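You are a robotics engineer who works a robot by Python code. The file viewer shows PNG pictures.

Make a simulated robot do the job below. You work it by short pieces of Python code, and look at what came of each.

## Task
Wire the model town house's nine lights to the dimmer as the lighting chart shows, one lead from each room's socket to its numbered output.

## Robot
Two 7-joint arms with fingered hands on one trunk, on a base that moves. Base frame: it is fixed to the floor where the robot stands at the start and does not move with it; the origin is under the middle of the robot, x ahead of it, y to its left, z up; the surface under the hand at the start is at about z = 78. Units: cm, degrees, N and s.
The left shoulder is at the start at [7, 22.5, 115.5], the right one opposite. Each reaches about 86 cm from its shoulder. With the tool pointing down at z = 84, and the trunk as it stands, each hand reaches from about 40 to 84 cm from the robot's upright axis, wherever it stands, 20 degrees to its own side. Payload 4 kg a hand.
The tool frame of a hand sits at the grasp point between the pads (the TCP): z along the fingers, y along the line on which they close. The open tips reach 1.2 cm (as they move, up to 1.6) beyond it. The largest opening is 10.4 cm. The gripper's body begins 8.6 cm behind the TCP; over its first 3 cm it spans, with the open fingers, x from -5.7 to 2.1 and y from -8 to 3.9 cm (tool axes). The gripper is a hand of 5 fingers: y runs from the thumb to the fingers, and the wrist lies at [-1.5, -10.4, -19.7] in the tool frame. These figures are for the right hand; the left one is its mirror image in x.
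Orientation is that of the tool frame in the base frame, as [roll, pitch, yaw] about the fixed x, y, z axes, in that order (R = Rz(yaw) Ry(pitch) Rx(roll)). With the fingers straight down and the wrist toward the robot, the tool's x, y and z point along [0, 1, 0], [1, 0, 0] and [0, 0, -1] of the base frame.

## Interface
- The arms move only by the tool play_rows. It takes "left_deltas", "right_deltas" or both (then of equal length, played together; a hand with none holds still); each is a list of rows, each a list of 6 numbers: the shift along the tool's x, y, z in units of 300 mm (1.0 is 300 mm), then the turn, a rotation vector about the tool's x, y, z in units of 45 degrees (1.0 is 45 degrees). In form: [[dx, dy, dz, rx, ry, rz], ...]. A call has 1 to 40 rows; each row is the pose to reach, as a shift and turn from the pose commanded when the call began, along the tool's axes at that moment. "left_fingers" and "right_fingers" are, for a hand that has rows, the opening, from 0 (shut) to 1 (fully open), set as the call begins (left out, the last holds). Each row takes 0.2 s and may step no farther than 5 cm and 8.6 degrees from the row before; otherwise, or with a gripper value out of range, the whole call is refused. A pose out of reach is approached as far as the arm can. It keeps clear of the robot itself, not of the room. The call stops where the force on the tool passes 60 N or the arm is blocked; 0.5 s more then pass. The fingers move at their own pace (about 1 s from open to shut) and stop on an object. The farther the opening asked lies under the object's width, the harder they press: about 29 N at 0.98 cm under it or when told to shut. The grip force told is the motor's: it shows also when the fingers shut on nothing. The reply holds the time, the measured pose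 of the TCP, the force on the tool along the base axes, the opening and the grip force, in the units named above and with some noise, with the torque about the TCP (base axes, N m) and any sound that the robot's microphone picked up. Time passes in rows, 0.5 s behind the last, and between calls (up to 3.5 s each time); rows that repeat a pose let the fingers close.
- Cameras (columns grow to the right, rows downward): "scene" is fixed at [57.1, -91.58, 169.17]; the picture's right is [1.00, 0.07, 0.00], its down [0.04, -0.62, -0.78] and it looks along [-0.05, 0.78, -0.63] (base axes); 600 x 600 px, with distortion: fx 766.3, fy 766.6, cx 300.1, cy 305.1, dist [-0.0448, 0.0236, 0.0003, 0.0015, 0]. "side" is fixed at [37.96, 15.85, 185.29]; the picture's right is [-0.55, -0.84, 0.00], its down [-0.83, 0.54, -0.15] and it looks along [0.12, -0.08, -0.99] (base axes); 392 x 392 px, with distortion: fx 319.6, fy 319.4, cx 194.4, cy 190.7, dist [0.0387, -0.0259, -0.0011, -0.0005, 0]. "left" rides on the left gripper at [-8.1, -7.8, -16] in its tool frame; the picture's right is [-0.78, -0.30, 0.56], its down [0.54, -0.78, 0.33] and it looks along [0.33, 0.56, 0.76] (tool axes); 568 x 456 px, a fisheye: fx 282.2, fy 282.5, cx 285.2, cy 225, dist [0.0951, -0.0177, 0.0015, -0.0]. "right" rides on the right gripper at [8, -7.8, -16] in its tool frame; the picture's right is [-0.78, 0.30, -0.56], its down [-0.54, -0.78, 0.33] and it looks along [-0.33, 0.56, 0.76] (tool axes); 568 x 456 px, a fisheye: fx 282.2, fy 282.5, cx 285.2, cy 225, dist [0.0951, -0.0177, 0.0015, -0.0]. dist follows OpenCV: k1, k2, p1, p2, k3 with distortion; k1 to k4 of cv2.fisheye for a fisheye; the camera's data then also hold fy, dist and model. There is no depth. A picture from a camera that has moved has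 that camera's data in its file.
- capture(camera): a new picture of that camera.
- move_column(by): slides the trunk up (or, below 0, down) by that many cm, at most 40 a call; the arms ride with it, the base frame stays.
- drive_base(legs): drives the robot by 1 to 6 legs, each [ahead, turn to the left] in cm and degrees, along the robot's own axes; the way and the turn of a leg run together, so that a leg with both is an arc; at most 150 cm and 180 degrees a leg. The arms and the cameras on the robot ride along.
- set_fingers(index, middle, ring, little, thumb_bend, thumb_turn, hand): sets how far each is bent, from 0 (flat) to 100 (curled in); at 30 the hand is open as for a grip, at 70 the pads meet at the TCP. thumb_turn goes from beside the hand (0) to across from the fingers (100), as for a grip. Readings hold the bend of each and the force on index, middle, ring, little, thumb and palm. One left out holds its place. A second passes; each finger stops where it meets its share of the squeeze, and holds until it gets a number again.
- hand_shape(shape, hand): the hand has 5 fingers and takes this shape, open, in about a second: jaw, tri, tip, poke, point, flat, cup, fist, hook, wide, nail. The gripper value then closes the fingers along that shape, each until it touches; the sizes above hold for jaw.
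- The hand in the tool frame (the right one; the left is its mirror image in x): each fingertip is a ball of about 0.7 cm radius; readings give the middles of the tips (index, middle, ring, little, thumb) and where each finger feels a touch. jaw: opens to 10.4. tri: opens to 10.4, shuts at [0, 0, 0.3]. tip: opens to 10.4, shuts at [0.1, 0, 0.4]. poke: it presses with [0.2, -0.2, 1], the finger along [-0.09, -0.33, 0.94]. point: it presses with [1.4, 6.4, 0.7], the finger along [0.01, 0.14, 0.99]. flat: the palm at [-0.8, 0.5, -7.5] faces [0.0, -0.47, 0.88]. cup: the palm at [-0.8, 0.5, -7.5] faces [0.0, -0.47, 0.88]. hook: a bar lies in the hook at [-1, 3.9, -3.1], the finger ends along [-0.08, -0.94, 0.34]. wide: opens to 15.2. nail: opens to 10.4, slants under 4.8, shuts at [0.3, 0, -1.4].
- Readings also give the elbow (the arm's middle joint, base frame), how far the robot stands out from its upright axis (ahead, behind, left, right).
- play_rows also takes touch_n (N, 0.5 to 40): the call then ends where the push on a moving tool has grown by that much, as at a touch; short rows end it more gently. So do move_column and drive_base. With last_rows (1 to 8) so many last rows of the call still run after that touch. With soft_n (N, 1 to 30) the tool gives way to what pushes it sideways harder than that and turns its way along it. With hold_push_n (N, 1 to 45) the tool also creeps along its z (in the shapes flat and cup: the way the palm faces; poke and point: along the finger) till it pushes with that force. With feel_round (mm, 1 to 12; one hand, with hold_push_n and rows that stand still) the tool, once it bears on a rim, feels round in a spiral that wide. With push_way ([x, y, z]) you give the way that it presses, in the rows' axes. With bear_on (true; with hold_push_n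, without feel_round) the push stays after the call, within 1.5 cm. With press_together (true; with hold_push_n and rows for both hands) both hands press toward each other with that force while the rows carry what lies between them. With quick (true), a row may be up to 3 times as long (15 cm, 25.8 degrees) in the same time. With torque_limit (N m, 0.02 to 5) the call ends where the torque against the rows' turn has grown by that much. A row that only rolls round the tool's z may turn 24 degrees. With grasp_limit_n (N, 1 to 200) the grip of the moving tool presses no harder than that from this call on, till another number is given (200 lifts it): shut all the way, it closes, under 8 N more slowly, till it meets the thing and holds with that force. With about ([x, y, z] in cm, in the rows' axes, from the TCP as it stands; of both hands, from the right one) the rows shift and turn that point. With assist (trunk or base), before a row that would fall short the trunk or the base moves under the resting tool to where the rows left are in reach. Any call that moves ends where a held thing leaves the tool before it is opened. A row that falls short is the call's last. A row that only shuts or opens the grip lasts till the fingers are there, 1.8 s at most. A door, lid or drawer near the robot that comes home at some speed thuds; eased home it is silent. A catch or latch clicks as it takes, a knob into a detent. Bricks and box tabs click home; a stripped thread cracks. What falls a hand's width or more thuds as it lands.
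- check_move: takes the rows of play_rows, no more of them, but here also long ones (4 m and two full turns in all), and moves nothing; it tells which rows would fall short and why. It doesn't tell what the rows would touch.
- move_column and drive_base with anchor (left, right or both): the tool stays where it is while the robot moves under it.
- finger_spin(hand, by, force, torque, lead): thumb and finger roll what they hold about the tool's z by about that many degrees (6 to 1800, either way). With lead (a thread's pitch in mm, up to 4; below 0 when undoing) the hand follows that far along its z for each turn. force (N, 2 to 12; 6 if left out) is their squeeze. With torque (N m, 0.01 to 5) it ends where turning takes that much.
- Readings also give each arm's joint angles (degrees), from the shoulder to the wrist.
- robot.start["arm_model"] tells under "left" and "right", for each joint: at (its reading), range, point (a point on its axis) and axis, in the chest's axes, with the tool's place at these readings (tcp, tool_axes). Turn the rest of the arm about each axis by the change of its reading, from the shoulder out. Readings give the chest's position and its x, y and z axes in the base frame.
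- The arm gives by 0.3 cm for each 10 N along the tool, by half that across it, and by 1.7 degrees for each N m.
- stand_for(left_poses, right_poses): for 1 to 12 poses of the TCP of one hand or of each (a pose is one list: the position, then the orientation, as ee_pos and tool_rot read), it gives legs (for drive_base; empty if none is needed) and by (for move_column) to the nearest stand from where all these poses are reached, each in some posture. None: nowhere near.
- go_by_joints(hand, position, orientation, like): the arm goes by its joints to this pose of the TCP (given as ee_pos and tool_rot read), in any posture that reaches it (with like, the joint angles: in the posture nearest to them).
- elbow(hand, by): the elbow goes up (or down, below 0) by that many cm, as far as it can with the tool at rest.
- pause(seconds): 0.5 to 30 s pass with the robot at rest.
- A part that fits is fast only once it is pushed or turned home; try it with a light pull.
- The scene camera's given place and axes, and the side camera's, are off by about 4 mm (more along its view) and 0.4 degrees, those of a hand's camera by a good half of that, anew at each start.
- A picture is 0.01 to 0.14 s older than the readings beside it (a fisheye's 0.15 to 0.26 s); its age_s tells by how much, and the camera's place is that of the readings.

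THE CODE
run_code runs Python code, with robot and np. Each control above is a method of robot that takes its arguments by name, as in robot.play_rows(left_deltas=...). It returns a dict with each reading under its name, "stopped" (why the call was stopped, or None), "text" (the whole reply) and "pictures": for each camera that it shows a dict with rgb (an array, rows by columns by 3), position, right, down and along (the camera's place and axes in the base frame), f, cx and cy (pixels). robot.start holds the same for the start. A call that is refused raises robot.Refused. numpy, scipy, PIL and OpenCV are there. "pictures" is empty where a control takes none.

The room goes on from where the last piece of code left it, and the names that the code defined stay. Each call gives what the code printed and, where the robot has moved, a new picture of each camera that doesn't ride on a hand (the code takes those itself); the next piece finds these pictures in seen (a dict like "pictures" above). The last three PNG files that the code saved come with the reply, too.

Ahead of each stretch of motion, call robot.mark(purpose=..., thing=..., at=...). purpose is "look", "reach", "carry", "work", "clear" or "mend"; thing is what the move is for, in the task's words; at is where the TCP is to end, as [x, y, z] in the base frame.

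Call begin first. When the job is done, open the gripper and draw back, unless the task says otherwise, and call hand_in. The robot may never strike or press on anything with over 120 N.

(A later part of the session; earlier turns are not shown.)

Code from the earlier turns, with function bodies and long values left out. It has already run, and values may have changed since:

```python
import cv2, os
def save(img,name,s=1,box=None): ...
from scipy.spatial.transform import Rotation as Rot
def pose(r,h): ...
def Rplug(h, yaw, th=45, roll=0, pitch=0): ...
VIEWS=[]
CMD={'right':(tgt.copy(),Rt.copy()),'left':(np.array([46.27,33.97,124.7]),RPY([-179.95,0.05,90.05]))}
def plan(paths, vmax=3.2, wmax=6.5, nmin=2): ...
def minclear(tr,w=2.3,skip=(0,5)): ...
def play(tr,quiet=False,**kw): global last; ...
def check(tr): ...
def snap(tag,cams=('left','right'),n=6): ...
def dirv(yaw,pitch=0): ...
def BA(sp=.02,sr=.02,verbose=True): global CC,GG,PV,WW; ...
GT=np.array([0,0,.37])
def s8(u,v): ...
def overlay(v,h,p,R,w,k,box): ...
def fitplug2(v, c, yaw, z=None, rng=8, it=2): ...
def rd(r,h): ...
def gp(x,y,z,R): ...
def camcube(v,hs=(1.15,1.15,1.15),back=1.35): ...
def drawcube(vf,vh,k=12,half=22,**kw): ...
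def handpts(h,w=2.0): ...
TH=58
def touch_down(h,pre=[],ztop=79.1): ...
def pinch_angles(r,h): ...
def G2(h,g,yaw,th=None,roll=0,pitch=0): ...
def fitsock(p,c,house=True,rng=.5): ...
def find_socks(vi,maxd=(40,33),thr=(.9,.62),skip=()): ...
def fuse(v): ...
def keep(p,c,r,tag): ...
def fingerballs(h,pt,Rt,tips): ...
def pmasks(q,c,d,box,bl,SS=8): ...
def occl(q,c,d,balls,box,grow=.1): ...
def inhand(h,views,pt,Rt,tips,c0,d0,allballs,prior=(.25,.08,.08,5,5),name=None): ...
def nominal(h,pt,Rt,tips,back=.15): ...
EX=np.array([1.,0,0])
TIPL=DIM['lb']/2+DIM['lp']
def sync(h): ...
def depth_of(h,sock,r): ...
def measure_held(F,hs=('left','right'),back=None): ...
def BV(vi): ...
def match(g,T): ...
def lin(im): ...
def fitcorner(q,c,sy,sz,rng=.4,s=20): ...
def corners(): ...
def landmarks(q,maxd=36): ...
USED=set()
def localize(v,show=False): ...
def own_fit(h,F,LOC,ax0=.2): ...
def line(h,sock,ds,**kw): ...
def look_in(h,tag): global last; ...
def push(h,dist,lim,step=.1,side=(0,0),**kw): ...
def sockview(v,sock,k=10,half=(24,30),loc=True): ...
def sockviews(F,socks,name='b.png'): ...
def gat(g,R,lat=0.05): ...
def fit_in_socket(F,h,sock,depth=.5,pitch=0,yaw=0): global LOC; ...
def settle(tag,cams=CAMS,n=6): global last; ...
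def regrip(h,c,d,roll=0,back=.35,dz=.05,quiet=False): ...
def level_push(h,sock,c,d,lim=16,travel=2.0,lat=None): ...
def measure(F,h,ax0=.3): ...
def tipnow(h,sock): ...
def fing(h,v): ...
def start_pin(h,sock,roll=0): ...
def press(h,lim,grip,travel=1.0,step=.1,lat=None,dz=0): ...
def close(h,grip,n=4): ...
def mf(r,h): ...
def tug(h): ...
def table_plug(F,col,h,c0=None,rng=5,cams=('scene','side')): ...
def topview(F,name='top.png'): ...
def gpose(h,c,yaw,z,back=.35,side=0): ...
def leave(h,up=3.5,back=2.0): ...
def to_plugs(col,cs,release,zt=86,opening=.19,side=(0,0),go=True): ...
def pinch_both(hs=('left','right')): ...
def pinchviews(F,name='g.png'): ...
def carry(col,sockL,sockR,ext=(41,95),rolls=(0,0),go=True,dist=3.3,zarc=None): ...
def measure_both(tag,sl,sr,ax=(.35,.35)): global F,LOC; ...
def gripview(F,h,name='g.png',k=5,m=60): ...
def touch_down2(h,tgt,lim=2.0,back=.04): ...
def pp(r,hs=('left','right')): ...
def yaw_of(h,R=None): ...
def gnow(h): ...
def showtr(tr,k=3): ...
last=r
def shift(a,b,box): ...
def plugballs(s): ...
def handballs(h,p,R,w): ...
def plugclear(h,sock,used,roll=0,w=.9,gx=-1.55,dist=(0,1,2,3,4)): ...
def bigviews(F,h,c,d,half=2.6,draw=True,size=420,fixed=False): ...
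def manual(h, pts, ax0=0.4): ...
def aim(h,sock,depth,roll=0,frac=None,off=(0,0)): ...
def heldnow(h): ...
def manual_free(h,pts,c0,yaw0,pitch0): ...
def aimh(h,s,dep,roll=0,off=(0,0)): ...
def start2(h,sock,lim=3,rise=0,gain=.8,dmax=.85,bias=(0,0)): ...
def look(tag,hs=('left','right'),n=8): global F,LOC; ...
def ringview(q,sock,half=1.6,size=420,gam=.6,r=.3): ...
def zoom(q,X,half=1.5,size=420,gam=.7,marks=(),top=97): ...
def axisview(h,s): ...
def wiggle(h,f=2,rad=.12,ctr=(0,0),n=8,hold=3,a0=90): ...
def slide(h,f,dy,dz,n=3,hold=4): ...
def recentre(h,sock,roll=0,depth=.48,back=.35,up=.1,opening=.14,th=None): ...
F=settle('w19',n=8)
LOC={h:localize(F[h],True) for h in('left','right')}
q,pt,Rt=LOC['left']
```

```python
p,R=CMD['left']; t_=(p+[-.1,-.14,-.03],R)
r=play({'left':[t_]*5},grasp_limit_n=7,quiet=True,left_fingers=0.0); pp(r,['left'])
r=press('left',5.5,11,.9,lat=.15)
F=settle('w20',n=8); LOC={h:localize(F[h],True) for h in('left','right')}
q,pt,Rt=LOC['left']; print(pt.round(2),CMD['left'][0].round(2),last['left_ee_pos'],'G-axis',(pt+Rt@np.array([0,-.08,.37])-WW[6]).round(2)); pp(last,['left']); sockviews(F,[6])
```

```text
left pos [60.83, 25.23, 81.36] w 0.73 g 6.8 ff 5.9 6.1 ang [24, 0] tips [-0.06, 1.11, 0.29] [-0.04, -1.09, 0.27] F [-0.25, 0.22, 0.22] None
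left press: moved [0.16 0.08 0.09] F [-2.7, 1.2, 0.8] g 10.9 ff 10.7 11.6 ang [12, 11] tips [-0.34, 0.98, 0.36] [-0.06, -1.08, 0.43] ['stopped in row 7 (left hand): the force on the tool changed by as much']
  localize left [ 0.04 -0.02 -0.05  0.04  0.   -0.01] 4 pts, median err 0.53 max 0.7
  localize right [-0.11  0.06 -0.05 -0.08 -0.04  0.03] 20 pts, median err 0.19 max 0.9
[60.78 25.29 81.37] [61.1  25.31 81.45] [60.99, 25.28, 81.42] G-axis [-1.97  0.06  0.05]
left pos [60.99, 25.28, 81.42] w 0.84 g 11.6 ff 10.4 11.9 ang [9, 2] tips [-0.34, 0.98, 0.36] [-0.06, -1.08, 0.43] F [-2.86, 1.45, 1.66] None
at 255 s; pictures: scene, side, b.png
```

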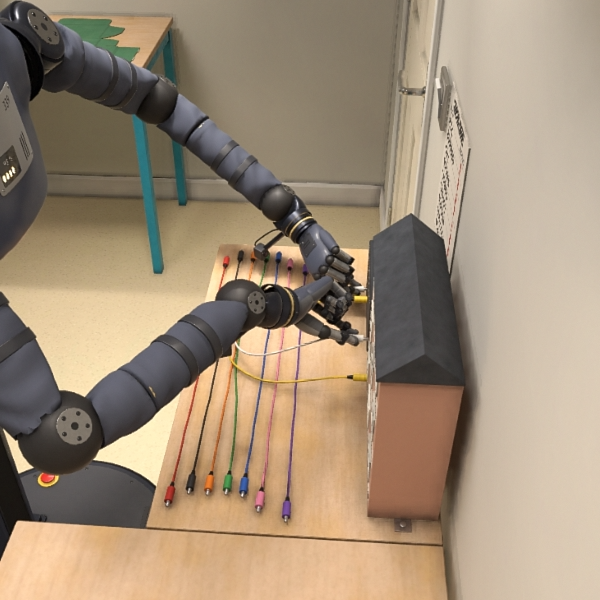

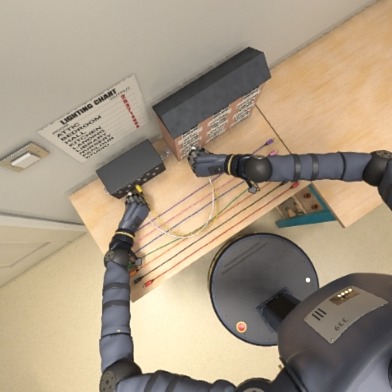

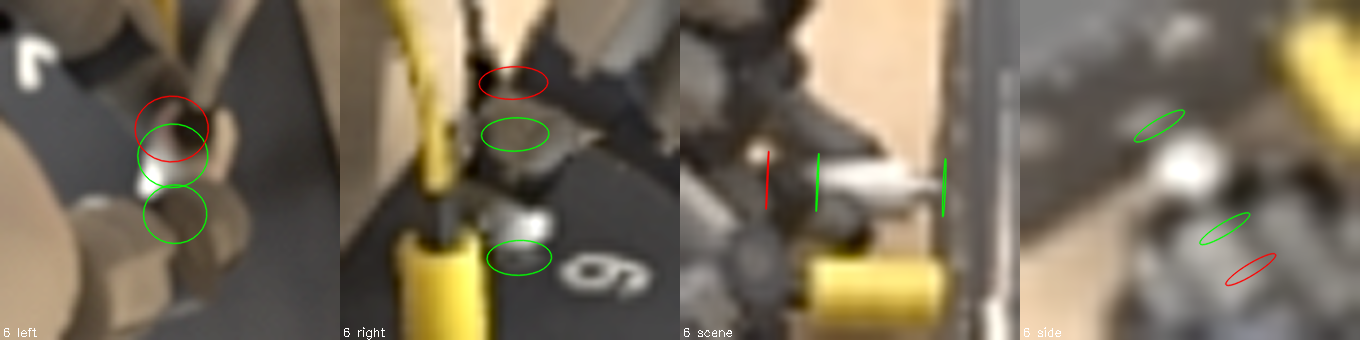

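```python
d=dirv(0,7); c=WW[6]+[.25,0,0]-d*TIPL
save(np.vstack([bigviews(F,'left',c,d,draw=False),bigviews(F,'left',c,d)]),'c.png')
```

```text
at 255 s; pictures: c.png
```

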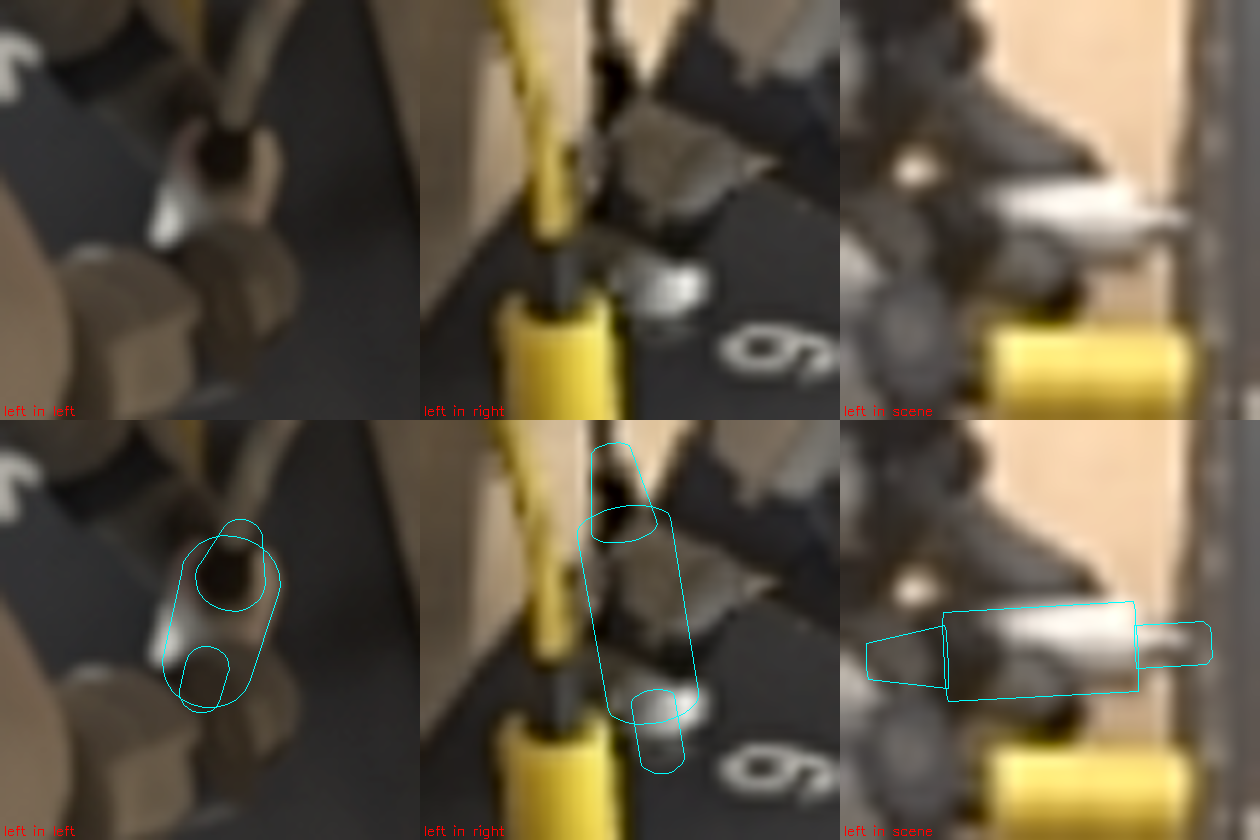

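```python
def swing(h,sock,f,pitch,yaw=0,dy=0,dz=0,n=4,hold=4):
    # turn the hand about the socket's mouth; pitch>0 raises the plug's rear
    p,R=CMD[h]; x0=pose(last,h)[0]; o=WW[sock]+[.1,0,0]; tr=[]
    for i in range(1,n+1):
        Q=Rot.from_rotvec(np.radians([0,pitch,yaw])*i/n).as_matrix(); tr.append((o+Q@(p-o)+np.array([0,dy,dz])*i/n,Q@R))
    tr+=[tr[-1]]*hold
    r=play({h:tr},hold_push_n=f,push_way=list(R.T@EX),quiet=True); mv=pose(r,h)[0]-x0
    CMD[h]=(np.r_[p[0]+mv[0],tr[-1][0][1:]],tr[-1][1])
    print(h,'swing moved',mv.round(2),'F',mf(r,h),'T',r[h+'_torque'],'ff',r[h+'_finger forces'],'tips',r[h+'_fingertips'][0],r[h+'_fingertips'][4],r['stopped']); return r
r=swing('left',6,3.5,8,dy=.07,dz=.02)
F=settle('w21',n=8); LOC={h:localize(F[h]) for h in('left','right')}; pp(last,['left'])
c=WW[6]+[.48-TIPL,0,0]; save(np.vstack([bigviews(F,'left',c,EX,draw=False),bigviews(F,'left',c,EX)]),'c.png')
```

```text
left swing moved [-0.07  0.13  0.24] F [-2.84, 0.24, 1.03] T [0.01, -0.01, -0.03] ff [10.0, 0.0, 0.0, 0.0, 10.4, 0.0] tips [-0.18, 1.14, 0.4] [-0.18, -1.02, 0.21] None
left pos [60.93, 25.4, 81.68] w 0.69 g 11.0 ff 10.5 10.6 ang [5, 13] tips [-0.34, 1.08, 0.42] [-0.18, -1.02, 0.21] F [-2.6, -0.15, 1.01] None
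at 258 s; pictures: scene, side, c.png
```

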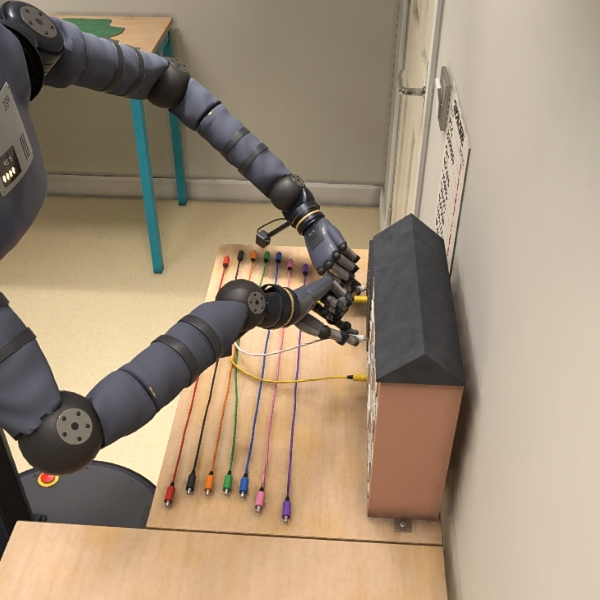

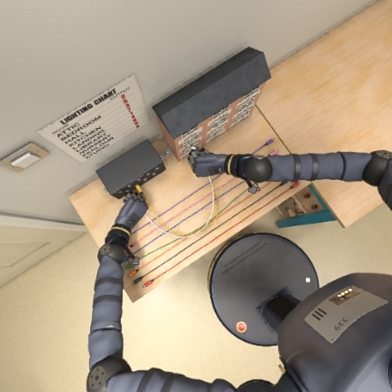

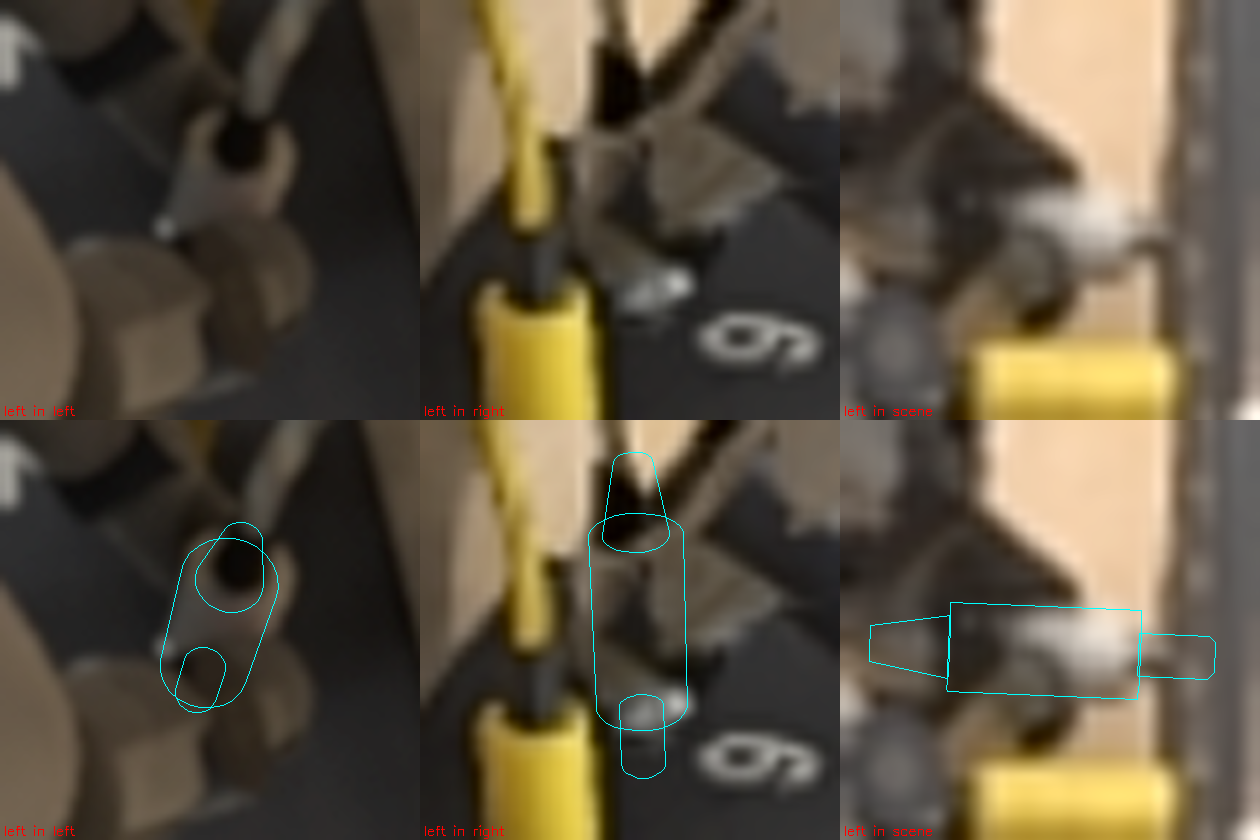

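```python
r=slide('left',3.8,.0,.17,n=3,hold=5)
F=settle('w22',n=8); LOC={h:localize(F[h]) for h in('left','right')}; pp(last,['left'])
save(np.vstack([bigviews(F,'left',c,EX,draw=False),bigviews(F,'left',c,EX)]),'c.png')
```

```text
left slide moved [ 0.04 -0.14 -0.02] F [-3.28, 0.03, 0.15] T [0.04, 0.0, 0.04] ff [10.5, 0.1, 0.0, 0.1, 10.7, 0.1] tips [-0.34, 1.08, 0.42] [-0.18, -1.02, 0.21] None
left pos [60.97, 25.26, 81.66] w 0.69 g 10.9 ff 10.4 10.9 ang [4, 12] tips [-0.34, 1.08, 0.42] [-0.18, -1.02, 0.21] F [-3.86, 0.02, 0.24] None
at 260 s; pictures: scene, side, c.png
```

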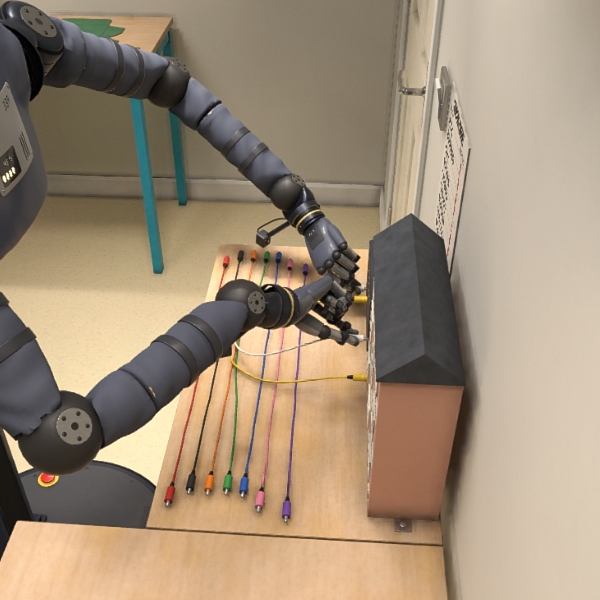

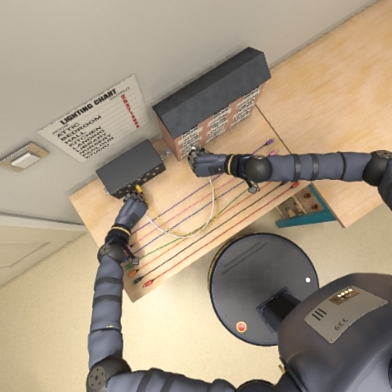

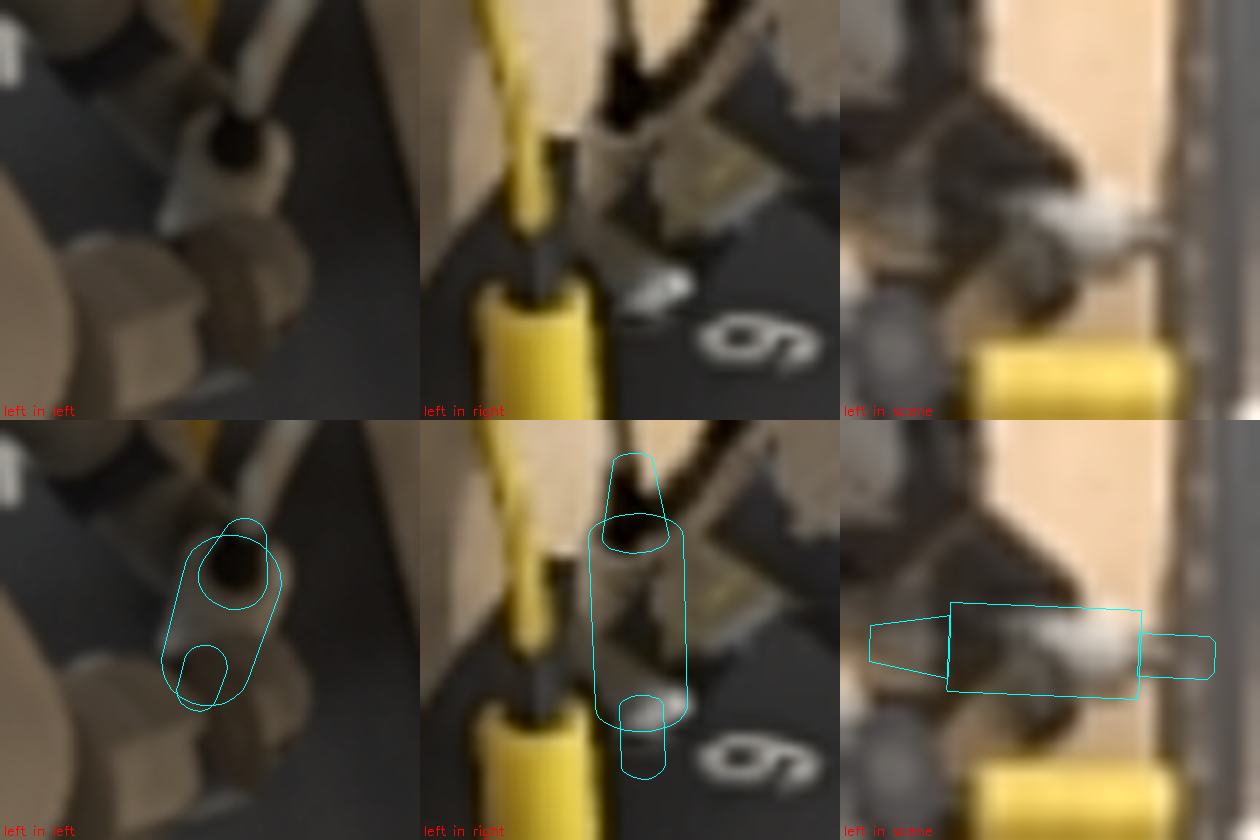

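```python
r=press('left',4.5,13,.8,lat=.15)
F=settle('w23',n=8); LOC={h:localize(F[h]) for h in('left','right')}; pp(last,['left'])
save(np.vstack([bigviews(F,'left',c,EX,draw=False),bigviews(F,'left',c,EX)]),'c.png')
```

```text
left press: moved [0.06 0.   0.09] F [-2.5, 0.8, 0.1] g 13.1 ff 11.9 12.2 ang [20, 1] tips [-0.07, 1.16, 0.39] [-0.18, -1.02, 0.21] ['stopped in row 7 (left hand): the force on the tool changed by as much']
left pos [61.03, 25.26, 81.79] w 0.71 g 13.0 ff 12.0 12.4 ang [17, -2] tips [-0.07, 1.16, 0.39] [-0.18, -1.02, 0.21] F [-2.55, 0.01, -0.21] None
at 263 s; pictures: scene, side, c.png
```

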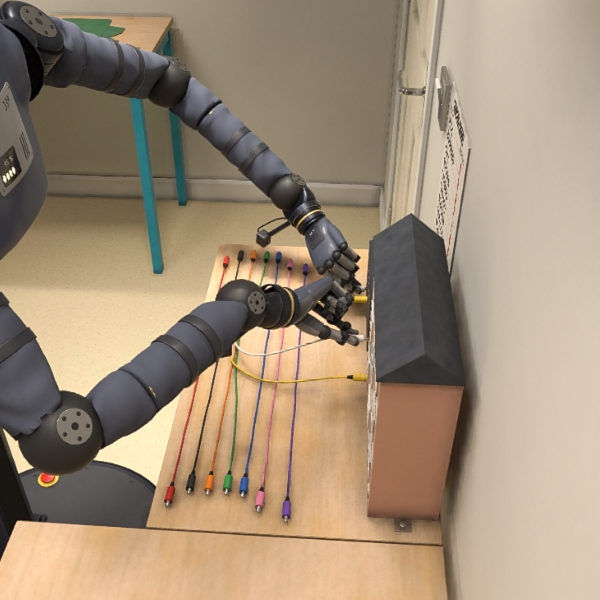

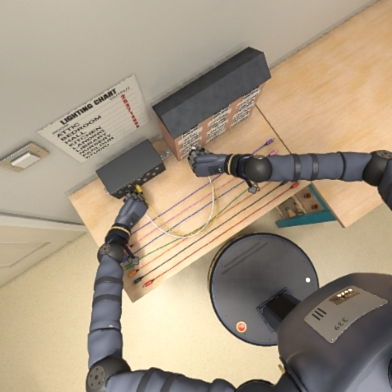

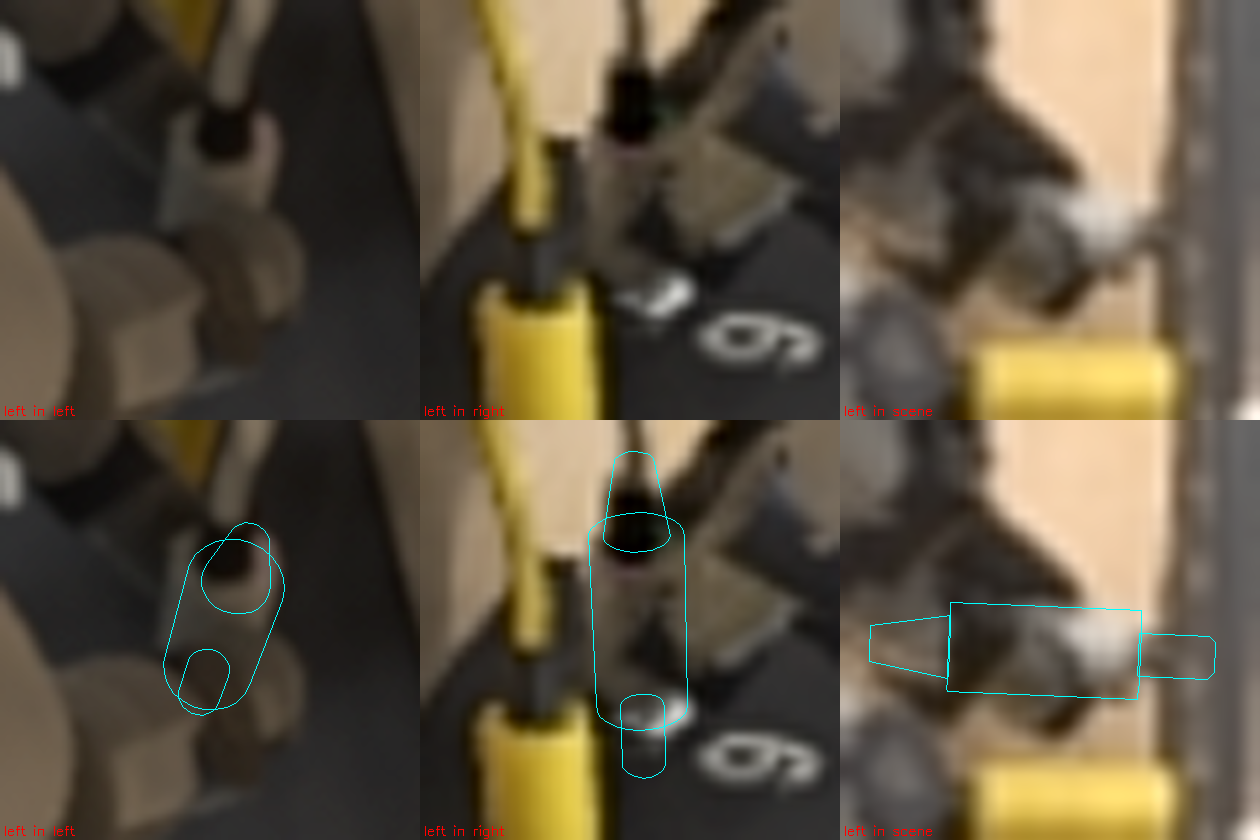

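```python
def press2(h,lim,grip,travel=1.6,step=.125,lat=0,dy=0,dz=0,pre=2):
    p,R=CMD[h]; p1=p+[0,dy,dz]
    tr={h:[(p+(p1-p)*(i+1)/pre,R) for i in range(pre)]+[(p1+np.array([1,lat,0])*step*i,R) for i in range(1,int(round(travel/step))+1)]}
    x0=pose(last,h)[0]; r=play(tr,touch_n=lim,grasp_limit_n=grip,quiet=True,**fing(h,0.0))
    if r['stopped'] and 'force' in r['stopped']: CMD[h]=(CMD[h][0]-np.array([r[h+'_wrist_force'][0]*.04,0,0]),R)
    print(h,'press: moved',(pose(r,h)[0]-x0).round(2),'F',r[h+'_wrist_force'],'g',r[h+'_gripper_force'],'ff',r[h+'_finger forces'][0],r[h+'_finger forces'][4],'ang',pinch_angles(r,h),'tips',r[h+'_fingertips'][0],r[h+'_fingertips'][4],[l[:70] for l in r['text'].split('\n') if l.startswith(('heard','stopped'))]); return r
r=press2('left',13,21,1.5,lat=.15,dy=.13,dz=-.04,pre=3)
F=settle('w24',n=8); LOC={h:localize(F[h]) for h in('left','right')}; pp(last,['left']); sockviews(F,[6])
```

```text
left press: moved [ 0.43  0.05 -0.09] F [-4.6, -0.9, -1.1] g 21.2 ff 20.4 19.6 ang [21, 7] tips [-0.07, 0.92, 0.36] [-0.01, -1.06, 0.31] ['heard: snap', 'stopped in row 15 (left hand): the force on the tool changed by as muc']
left pos [61.45, 25.31, 81.71] w 0.53 g 20.8 ff 20.4 19.2 ang [13, 2] tips [-0.07, 0.92, 0.36] [-0.09, -0.95, 0.34] F [-4.76, -0.83, -0.87] None
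at 267 s; pictures: scene, side, b.png
```

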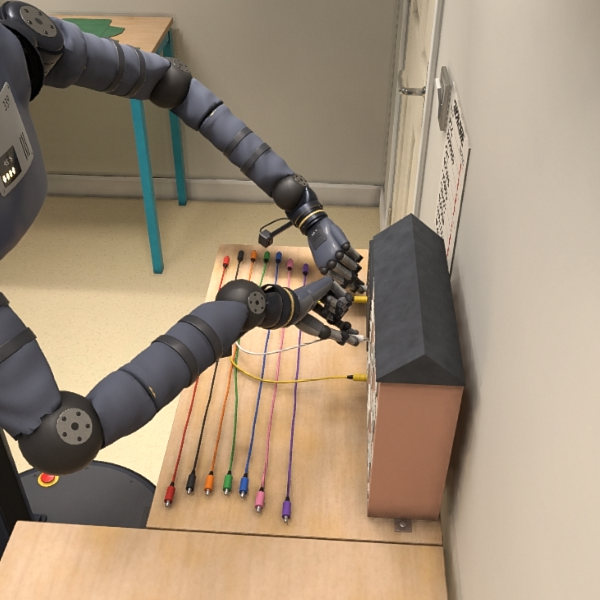

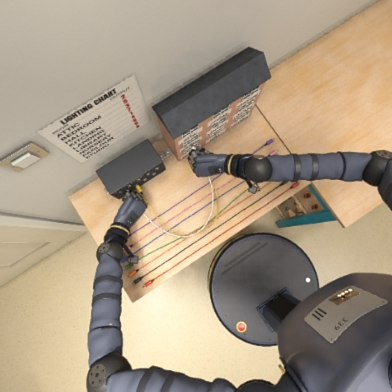

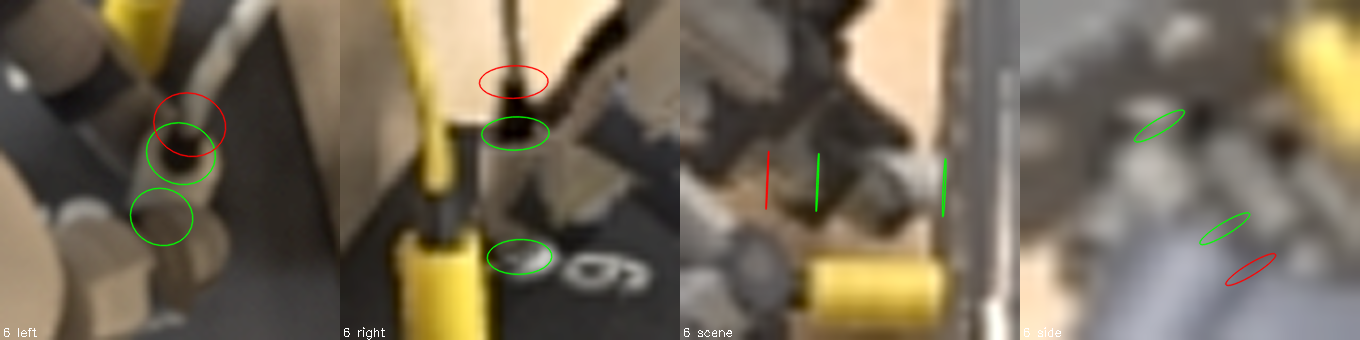

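```python
tug('left'); USED.add(6)
F=settle('w25',n=8); LOC={h:localize(F[h]) for h in('left','right')}; print(tipnow('right','NURSERY')); pp(last)
robot.mark(purpose='work',thing='the white plug into the nursery socket',at=list(aim('right','NURSERY',.95)[0]))
start2('right','NURSERY',lim=2.8); look('w26',('right',)); print(tipnow('right','NURSERY')); pp(last,['right']); sockviews(F,[6,'NURSERY'])
```

```text
left tug: force [1.07, -0.86, -0.7]
[-0.26  0.02 -0.03]
left pos [61.32, 25.32, 81.68] w 0.51 g 20.6 ff 20.1 18.7 ang [16, 31] tips [-0.07, 0.92, 0.36] [0.12, -0.97, 0.26] F [1.52, -0.55, 0.0] None
right pos [60.05, 1.21, 90.19] w 0.08 g 5.1 ff 6.1 6.3 ang [-6, 25] tips [0.13, 0.63, 0.5] [-0.14, -1.51, 0.3] F [0.14, -0.26, -0.38] None
right start: row depth 0.8 depth by reading 0.7 moved [ 0.96 -0.21  0.01] F [-1.3, 0.6, 0.6] ff 0.0 0.1 tips [0.24, 0.14, 0.23] [0.07, -1.05, 0.24] None
[ 0.76 -0.04 -0.08]
right pos [61.02, 0.98, 90.19] w 0.09 g 4.9 ff 0.0 0.0 ang None tips [0.24, 0.14, 0.23] [0.07, -1.05, 0.24] F [-0.11, -0.22, 0.1] None
at 271 s; pictures: scene, side, c.png, b.png
```

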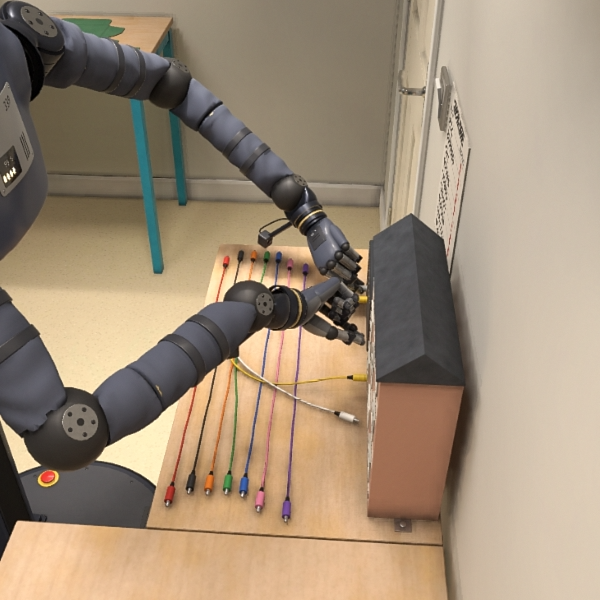

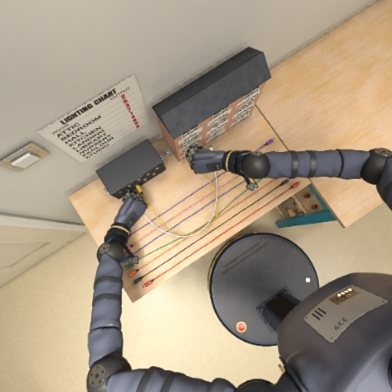

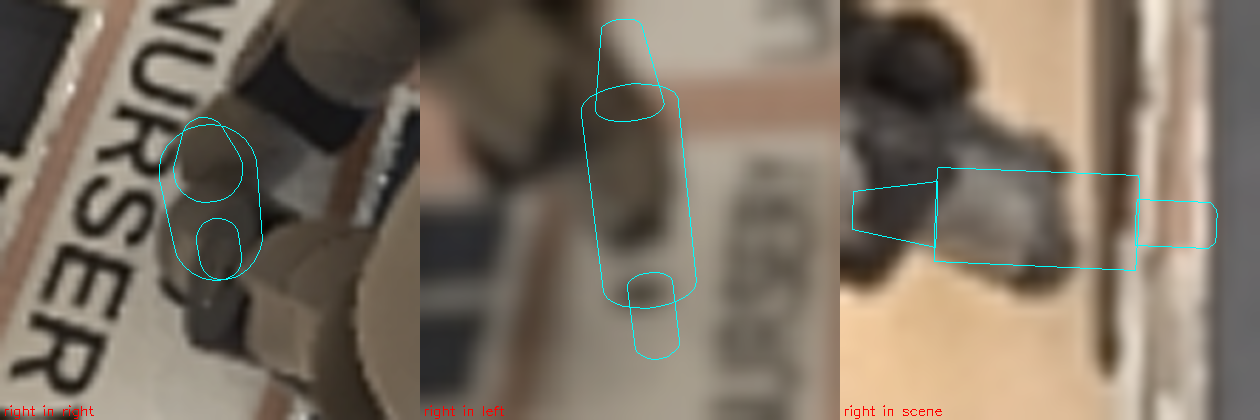

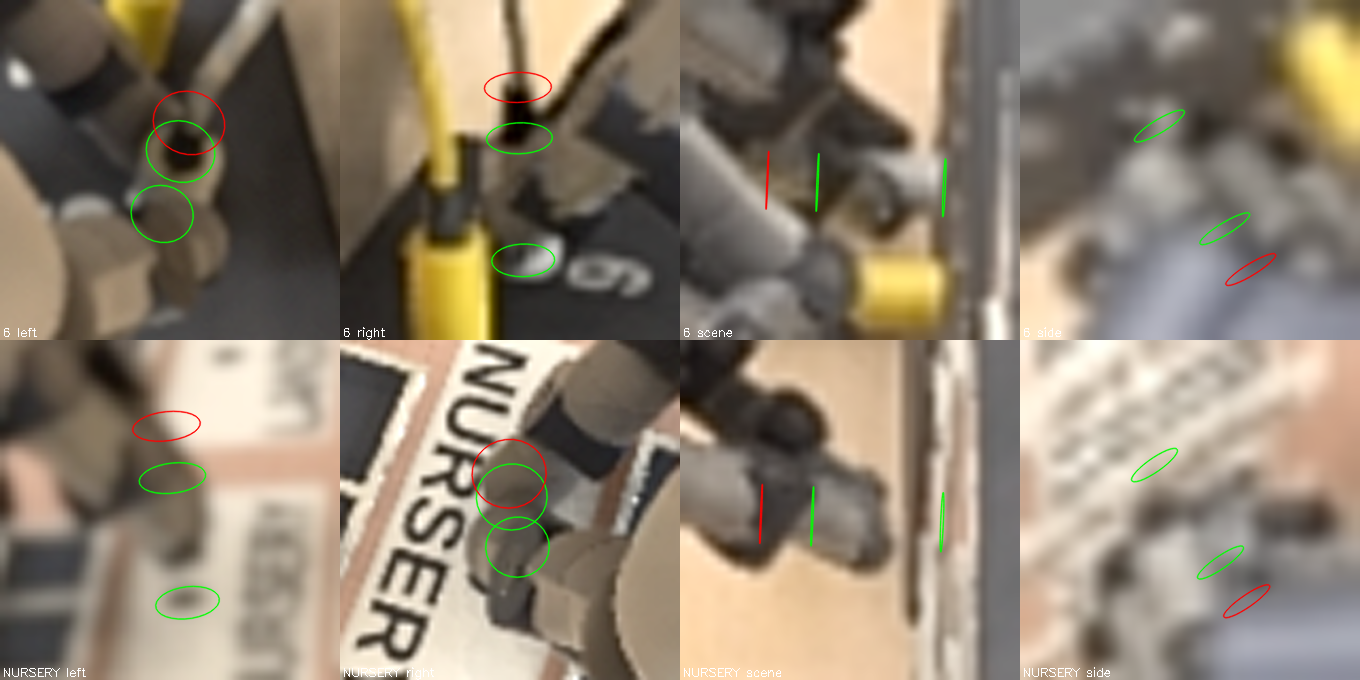

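```python
seen_=set()
for i,v in enumerate(VIEWS):
    if v['cam']=='right': print(i,v['tag'],v['tp'].round(1),v['tips'][0],v['tips'][4])
o=fitplug2(F['scene'],[59.5,-6.8,78.57],-22,rng=10); print(o[:3])
save(F['scene']['rgb'],'s.png',4,(230,330,390,470))
```

```text
1 start [ 50.2  -8.2 109.7] [0.11 5.83 0.27] [-0.07 -5.89  0.22]
5 up [ 50.4  -8.2 121.8] [0.16 5.8  0.18] [ 0.05 -6.    0.19]
8 way1 [ 47.1 -24.1 108. ] [-0.03  5.79  0.16] [ 0.05 -6.    0.19]
11 pre1 [ 56.4 -20.3  83.9] [-0.03  1.82  0.43] [ 0.01 -1.93  0.31]
14 down1 [ 58.  -20.2  79.1] [-0.03  1.82  0.43] [ 0.01 -1.93  0.31]
18 grip1 [ 57.9 -20.3  79.1] [-0.03  1.82  0.43] [ 0.04 -1.91  0.36]
21 grip1b [ 57.9 -20.3  79.1] [-0.03  1.82  0.43] [ 0.04 -1.91  0.36]
25 mend1 [ 57.9 -20.3  79.1] [-0.03  1.82  0.43] [ 0.03 -2.01  0.27]
28 grip2 [ 57.9 -19.8  79.2] [-0.03  1.82  0.43] [ 0.04 -1.91  0.33]
30 grip2 [ 57.9 -19.8  79.2] [-0.03  1.82  0.43] [ 0.02 -2.04  0.27]
32 grip2 [ 57.9 -19.9  79.3] [0.07 0.97 0.41] [ 0.02 -1.18  0.31]
34 lift1 [ 57.9 -19.6  80.8] [0.07 0.97 0.41] [ 0.02 -1.18  0.31]
37 lift1b [ 57.9 -19.6  80.8] [0.07 0.97 0.41] [ 0.02 -1.18  0.31]
46 pi1 [ 57.6 -19.3  82.6] [0.05 0.84 0.47] [ 0.02 -1.18  0.31]
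57 regrip [ 57.8 -20.   79.3] [-0.05  1.74  0.31] [ 0.02 -1.74  0.28]
59 grip5 [ 57.9 -19.9  78.9] [0.07 1.1  0.34] [ 0.01 -1.02  0.27]
62 pi1b [57.6  0.7 84.7] [0.07 1.1  0.34] [ 0.01 -1.02  0.27]
67 front1 [59.6  0.7 81.8] [0.07 1.1  0.34] [ 0.01 -1.02  0.27]
71 front1b [59.6  0.6 81.8] [0.07 1.1  0.34] [ 0.01 -1.02  0.27]
75 in1 [59.6  0.6 81.8] [0.07 1.1  0.34] [ 0.01 -1.02  0.27]
79 in2 [59.5  0.6 81.9] [0.07 1.1  0.34] [ 0.01 -1.02  0.27]
83 in2b [59.5  0.6 81.9] [0.07 1.1  0.34] [ 0.01 -1.02  0.27]
87 in3 [59.5  0.7 81.9] [0.07 1.1  0.34] [ 0.01 -1.02  0.27]
91 in4 [59.5  0.7 81.9] [0.07 1.1  0.34] [ 0.01 -1.02  0.27]
95 in5 [59.5  0.7 81.8] [0.07 1.1  0.34] [ 0.01 -1.02  0.27]
99 in6 [59.5  0.7 81.8] [0.07 1.1  0.34] [ 0.01 -1.02  0.27]
103 in7 [59.5  0.7 81.8] [0.07 1.1  0.34] [ 0.01 -1.02  0.27]
107 in8 [59.5  0.7 81.9] [0.07 1.1  0.34] [ 0.01 -1.02  0.27]
111 in9 [59.4  0.6 81.9] [0.07 1.1  0.34] [ 0.01 -1.02  0.27]
115 seat1 [59.5  0.6 81.8] [0.16 1.07 0.4 ] [-0.03 -1.18  0.44]
119 k1 [60.5  0.6 81.8] [0.16 1.07 0.4 ] [ 0.07 -1.06  0.31]
123 k2 [60.4  0.7 81.9] [0.09 1.03 0.39] [ 0.06 -0.98  0.33]
127 k3 [60.5  0.5 81.6] [-0.03  1.46  0.47] [-0.03 -1.72  0.32]
131 k4 [60.7  0.6 81.3] [0.32 0.05 0.35] [-0.17 -0.7   0.23]
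135 k5 [60.6  0.7 80.6] [0.29 0.13 0.26] [-0.23 -0.57  0.31]
139 k6 [59.6  0.5 79.4] [0.   2.01 0.35] [-0.01 -2.1   0.33]
142 pd0 [60.1  0.3 79.1] [0.08 0.99 0.51] [-0.06 -1.25  0.36]
143 pd1 [60.1  0.3 79.1] [0.12 0.9  0.48] [-0.05 -1.29  0.29]
145 k7 [59.   0.7 81.7] [0.12 0.9  0.48] [ 0.09 -1.23  0.47]
149 k8 [60.8  0.8 82. ] [0.26 0.86 0.52] [-0.05 -1.23  0.2 ]
153 k9 [60.6  0.6 81.7] [0.04 1.55 0.42] [ 0.03 -1.6   0.38]
157 k10 [61.3  0.8 81.7] [0.17 0.91 0.42] [ 0.03 -1.11  0.18]
163 w1 [ 54.8 -22.   79.4] [0.   1.76 0.36] [ 0.04 -1.75  0.29]
167 w3 [ 47.3 -21.1  89.1] [0.07 0.51 0.42] [-0.03 -0.66  0.33]
171 w4 [ 47.6 -15.6  84.6] [0.07 1.47 0.37] [-0.05 -1.63  0.28]
175 w0 [ 47.6 -15.6  84.6] [0.07 1.47 0.37] [-0.05 -1.63  0.28]
179 w1 [ 47.6 -17.4  79.5] [0.07 1.47 0.37] [-0.05 -1.63  0.28]
183 w2 [ 47.7 -17.7  79. ] [0.02 1.54 0.4 ] [-0.05 -1.63  0.28]
187 w3 [ 47.7 -17.7  79. ] [0.21 0.58 0.34] [-0.09 -1.51  0.34]
191 w4 [ 47.6 -17.3  80.9] [0.13 0.63 0.5 ] [-0.09 -1.51  0.34]
195 w5 [ 47.6 -17.3  80.8] [0.13 0.63 0.5 ] [-0.09 -1.51  0.34]
197 w6 [ 40.  -14.6  95.4] [0.13 0.63 0.5 ] [-0.09 -1.51  0.34]
201 w7 [59.6  0.7 90.4] [0.13 0.63 0.5 ] [-0.09 -1.51  0.34]
205 w8 [59.6  0.9 90.1] [0.13 0.63 0.5 ] [-0.09 -1.51  0.34]
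209 w9 [59.6  0.9 90.1] [0.13 0.63 0.5 ] [-0.09 -1.51  0.34]
213 w10 [59.6  0.9 90.1] [0.13 0.63 0.5 ] [-0.15 -1.54  0.36]
217 w11 [59.6  0.9 90.1] [0.13 0.63 0.5 ] [-0.15 -1.54  0.36]
221 w12 [59.6  0.9 90.1] [0.13 0.63 0.5 ] [-0.14 -1.51  0.3 ]
225 w13 [60.   1.2 90.2] [0.13 0.63 0.5 ] [-0.14 -1.51  0.3 ]
229 w14 [60.   1.2 90.2] [0.13 0.63 0.5 ] [-0.14 -1.51  0.3 ]
233 w14b [60.   1.2 90.2] [0.13 0.63 0.5 ] [-0.14 -1.51  0.3 ]
237 w15 [60.   1.2 90.2] [0.13 0.63 0.5 ] [-0.14 -1.51  0.3 ]
241 w16 [60.   1.2 90.2] [0.13 0.63 0.5 ] [-0.14 -1.51  0.3 ]
245 w17 [60.   1.2 90.2] [0.13 0.63 0.5 ] [-0.14 -1.51  0.3 ]
249 w18 [60.   1.2 90.2] [0.13 0.63 0.5 ] [-0.14 -1.51  0.3 ]
253 w19 [60.   1.2 90.2] [0.13 0.63 0.5 ] [-0.14 -1.51  0.3 ]
257 w20 [60.   1.2 90.3] [0.13 0.63 0.5 ] [-0.14 -1.51  0.3 ]
261 w21 [60.   1.2 90.3] [0.13 0.63 0.5 ] [-0.14 -1.51  0.3 ]
265 w22 [60.   1.2 90.3] [0.13 0.63 0.5 ] [-0.14 -1.51  0.3 ]
269 w23 [60.   1.2 90.2] [0.13 0.63 0.5 ] [-0.14 -1.51  0.3 ]
273 w24 [60.   1.1 90.2] [0.13 0.63 0.5 ] [-0.14 -1.51  0.3 ]
277 w25 [60.   1.2 90.2] [0.13 0.63 0.5 ] [-0.14 -1.51  0.3 ]
281 w26 [61.   1.  90.2] [0.24 0.14 0.23] [ 0.07 -1.05  0.24]
(array([59.84945316, -5.62527797, 78.57      ]), -22, np.float64(0.12615865392555475))
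at 271 s; pictures: s.png
```

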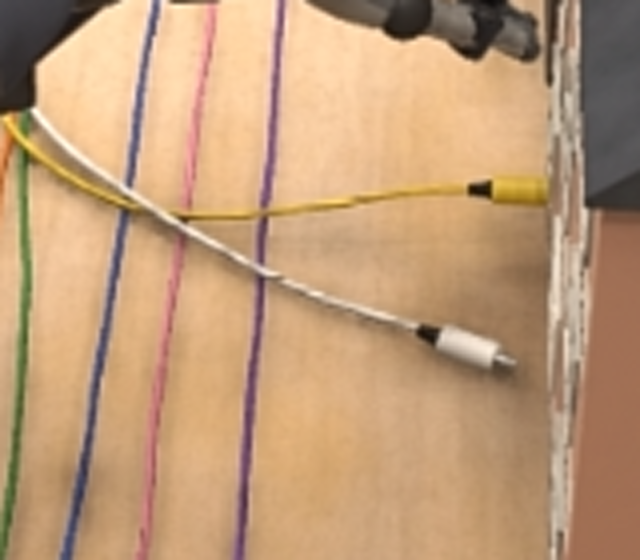

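```python
o2=fitplug2(F['scene'],o[0],-22,rng=3); print(o2[:3]); cW=o2[0]; yW=o2[1]
try: print(fitplug2(F['right'],cW,yW,rng=5)[:3])
except Exception as e: print(e)
PROLL=-4
def gpose(h,c,yaw,z,back=.35,side=0,th=57):
    R=Rplug(h,yaw,th,PROLL); g=np.array([c[0],c[1],0.])-dirv(yaw)*back; p=g-R@(GT+[0,-.08-side,0]); p[2]=z; return p,R
def trclear(tr,h,w,socks=None):
    best=(9,)
    for i,(p,R) in enumerate(tr[h]):
        P,rr=handballs(h,p,R,w)
        for s in (USED if socks is None else socks):
            B=plugballs(s); D=np.linalg.norm(P[:,None]-B[None,:,:3],axis=2)-rr[:,None]-B[None,:,3]; a,b=np.unravel_index(D.argmin(),D.shape)
            if D[a,b]<best[0]: best=(round(float(D[a,b]),2),s,'body' if b<10 else 'cable',i)
    return best
sync('right'); g=gpose('right',cW,yW,79.45); p,R=CMD['right']
tr=plan({'right':[(p+[-1.6,-2.5,-1.2],Rplug('right',-6,58,-1)),(g[0]+[-.3,-.2,3],g[1]),g]},vmax=1.9); tr['right'].append(g)
print(len(tr['right']),check(tr),minclear(tr,2),trclear(tr,'right',2))
robot.mark(purpose='mend',thing='the house plug of the white lead',at=list(g[0]))
r=play(tr,right_fingers=.19)
F=settle('w27',n=8); LOC={h:localize(F[h],True) for h in('left','right')}; print(LOC['right'][1].round(2),CMD['right'][0].round(2))
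save(bigviews(F,'right',cW,dirv(yW)),'c.png')
```

```text
(array([59.84988746, -5.62448143, 78.57      ]), -22, np.float64(0.1262174365866267))
(array([60.09531903, -5.70729926, 78.57      ]), -22, np.float64(0.13026123848280313))
11 every row is in reach {'right': {'house': (2.61, 1, 0), 'table': (1.34, 1, 9)}} (0.65, 'KITCHEN', 'cable', 9)
t 273.9 stopped: None
  right [59.26 -5.42 79.58] err [-0.   -0.1   0.13] [-0.3  0.   0.2] F [-0.2, 0.5, -0.7] T [0.05, -0.01, 0.0] w 1.88 g 0.0 ff 0.0 0.1 tips [-0.02, 1.69, 0.36] [0.01, -1.77, 0.26] q [ 14  14 -44  82 -25 -24 -16]
  > right joints allow a turn about the tool's z of: [20.0, -160.0]
  localize left [ 0.05  0.03 -0.07  0.04 -0.    0.02] 7 pts, median err 0.38 max 1.0
  localize right [-0.1  -0.01 -0.08  0.01  0.    0.07] 11 pts, median err 0.16 max 0.6
[59.24 -5.39 79.55] [59.26 -5.32 79.45]
at 274 s; pictures: scene, side, c.png
```

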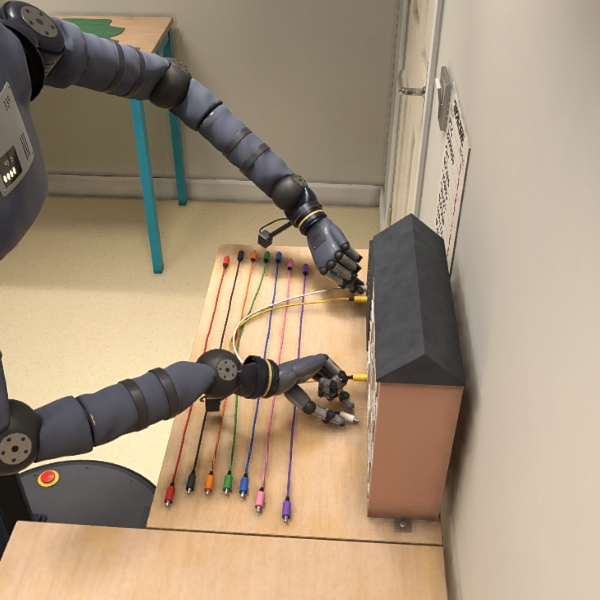

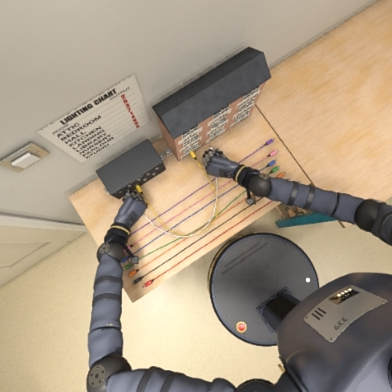

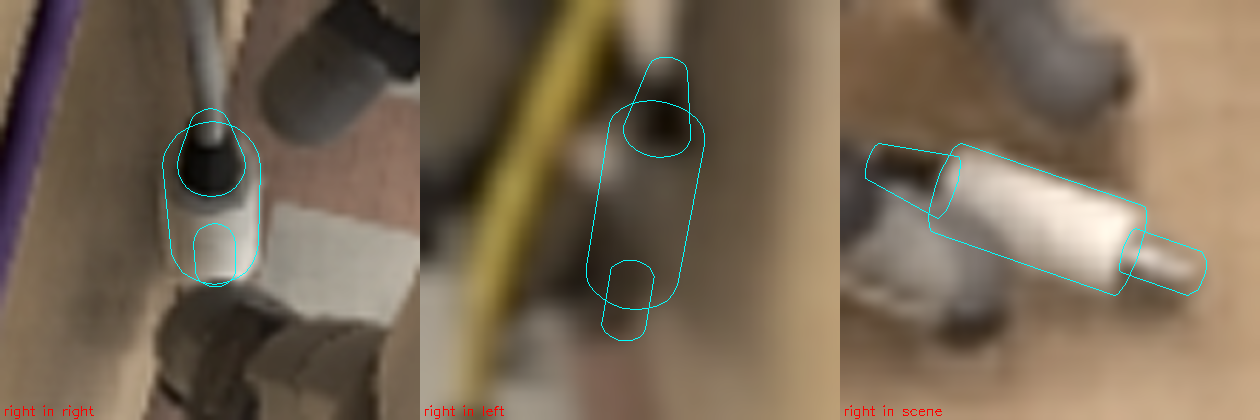

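```python
sync('right'); g=gpose('right',cW,yW,79.03)
r=play({'right':[(g[0]+[0,0,.2],g[1]),g,g]},touch_n=2,quiet=True); pp(r,['right'])
r=play({'right':[CMD['right']]*5},grasp_limit_n=3,quiet=True,right_fingers=0.0); pp(r,['right'])
F=snap('w28',('right',),10); A0=F['right']['rgb'].copy()
def owncrop(im,h,k=8): 
    x=240 if h=='right' else 258; c_=im[250:320,x:x+70].astype(float); return cv2.resize((255*np.clip(c_/max(120,np.percentile(c_,99)),0,1)**.7).astype(np.uint8),None,fx=k,fy=k,interpolation=cv2.INTER_CUBIC)
save(owncrop(A0,'right'),'g.png')
```

```text
right pos [59.33, -5.32, 79.12] w 1.88 g 0.0 ff 0.0 0.3 ang None tips [-0.02, 1.69, 0.36] [0.01, -1.77, 0.26] F [-0.2, -0.4, 1.1] None
right pos [59.29, -5.28, 79.12] w 0.47 g 2.9 ff 3.9 3.7 ang [-6, 14] tips [0.06, 0.99, 0.53] [-0.01, -1.16, 0.18] F [0.08, -0.04, 0.4] None
at 277 s; pictures: scene, side, g.png
```

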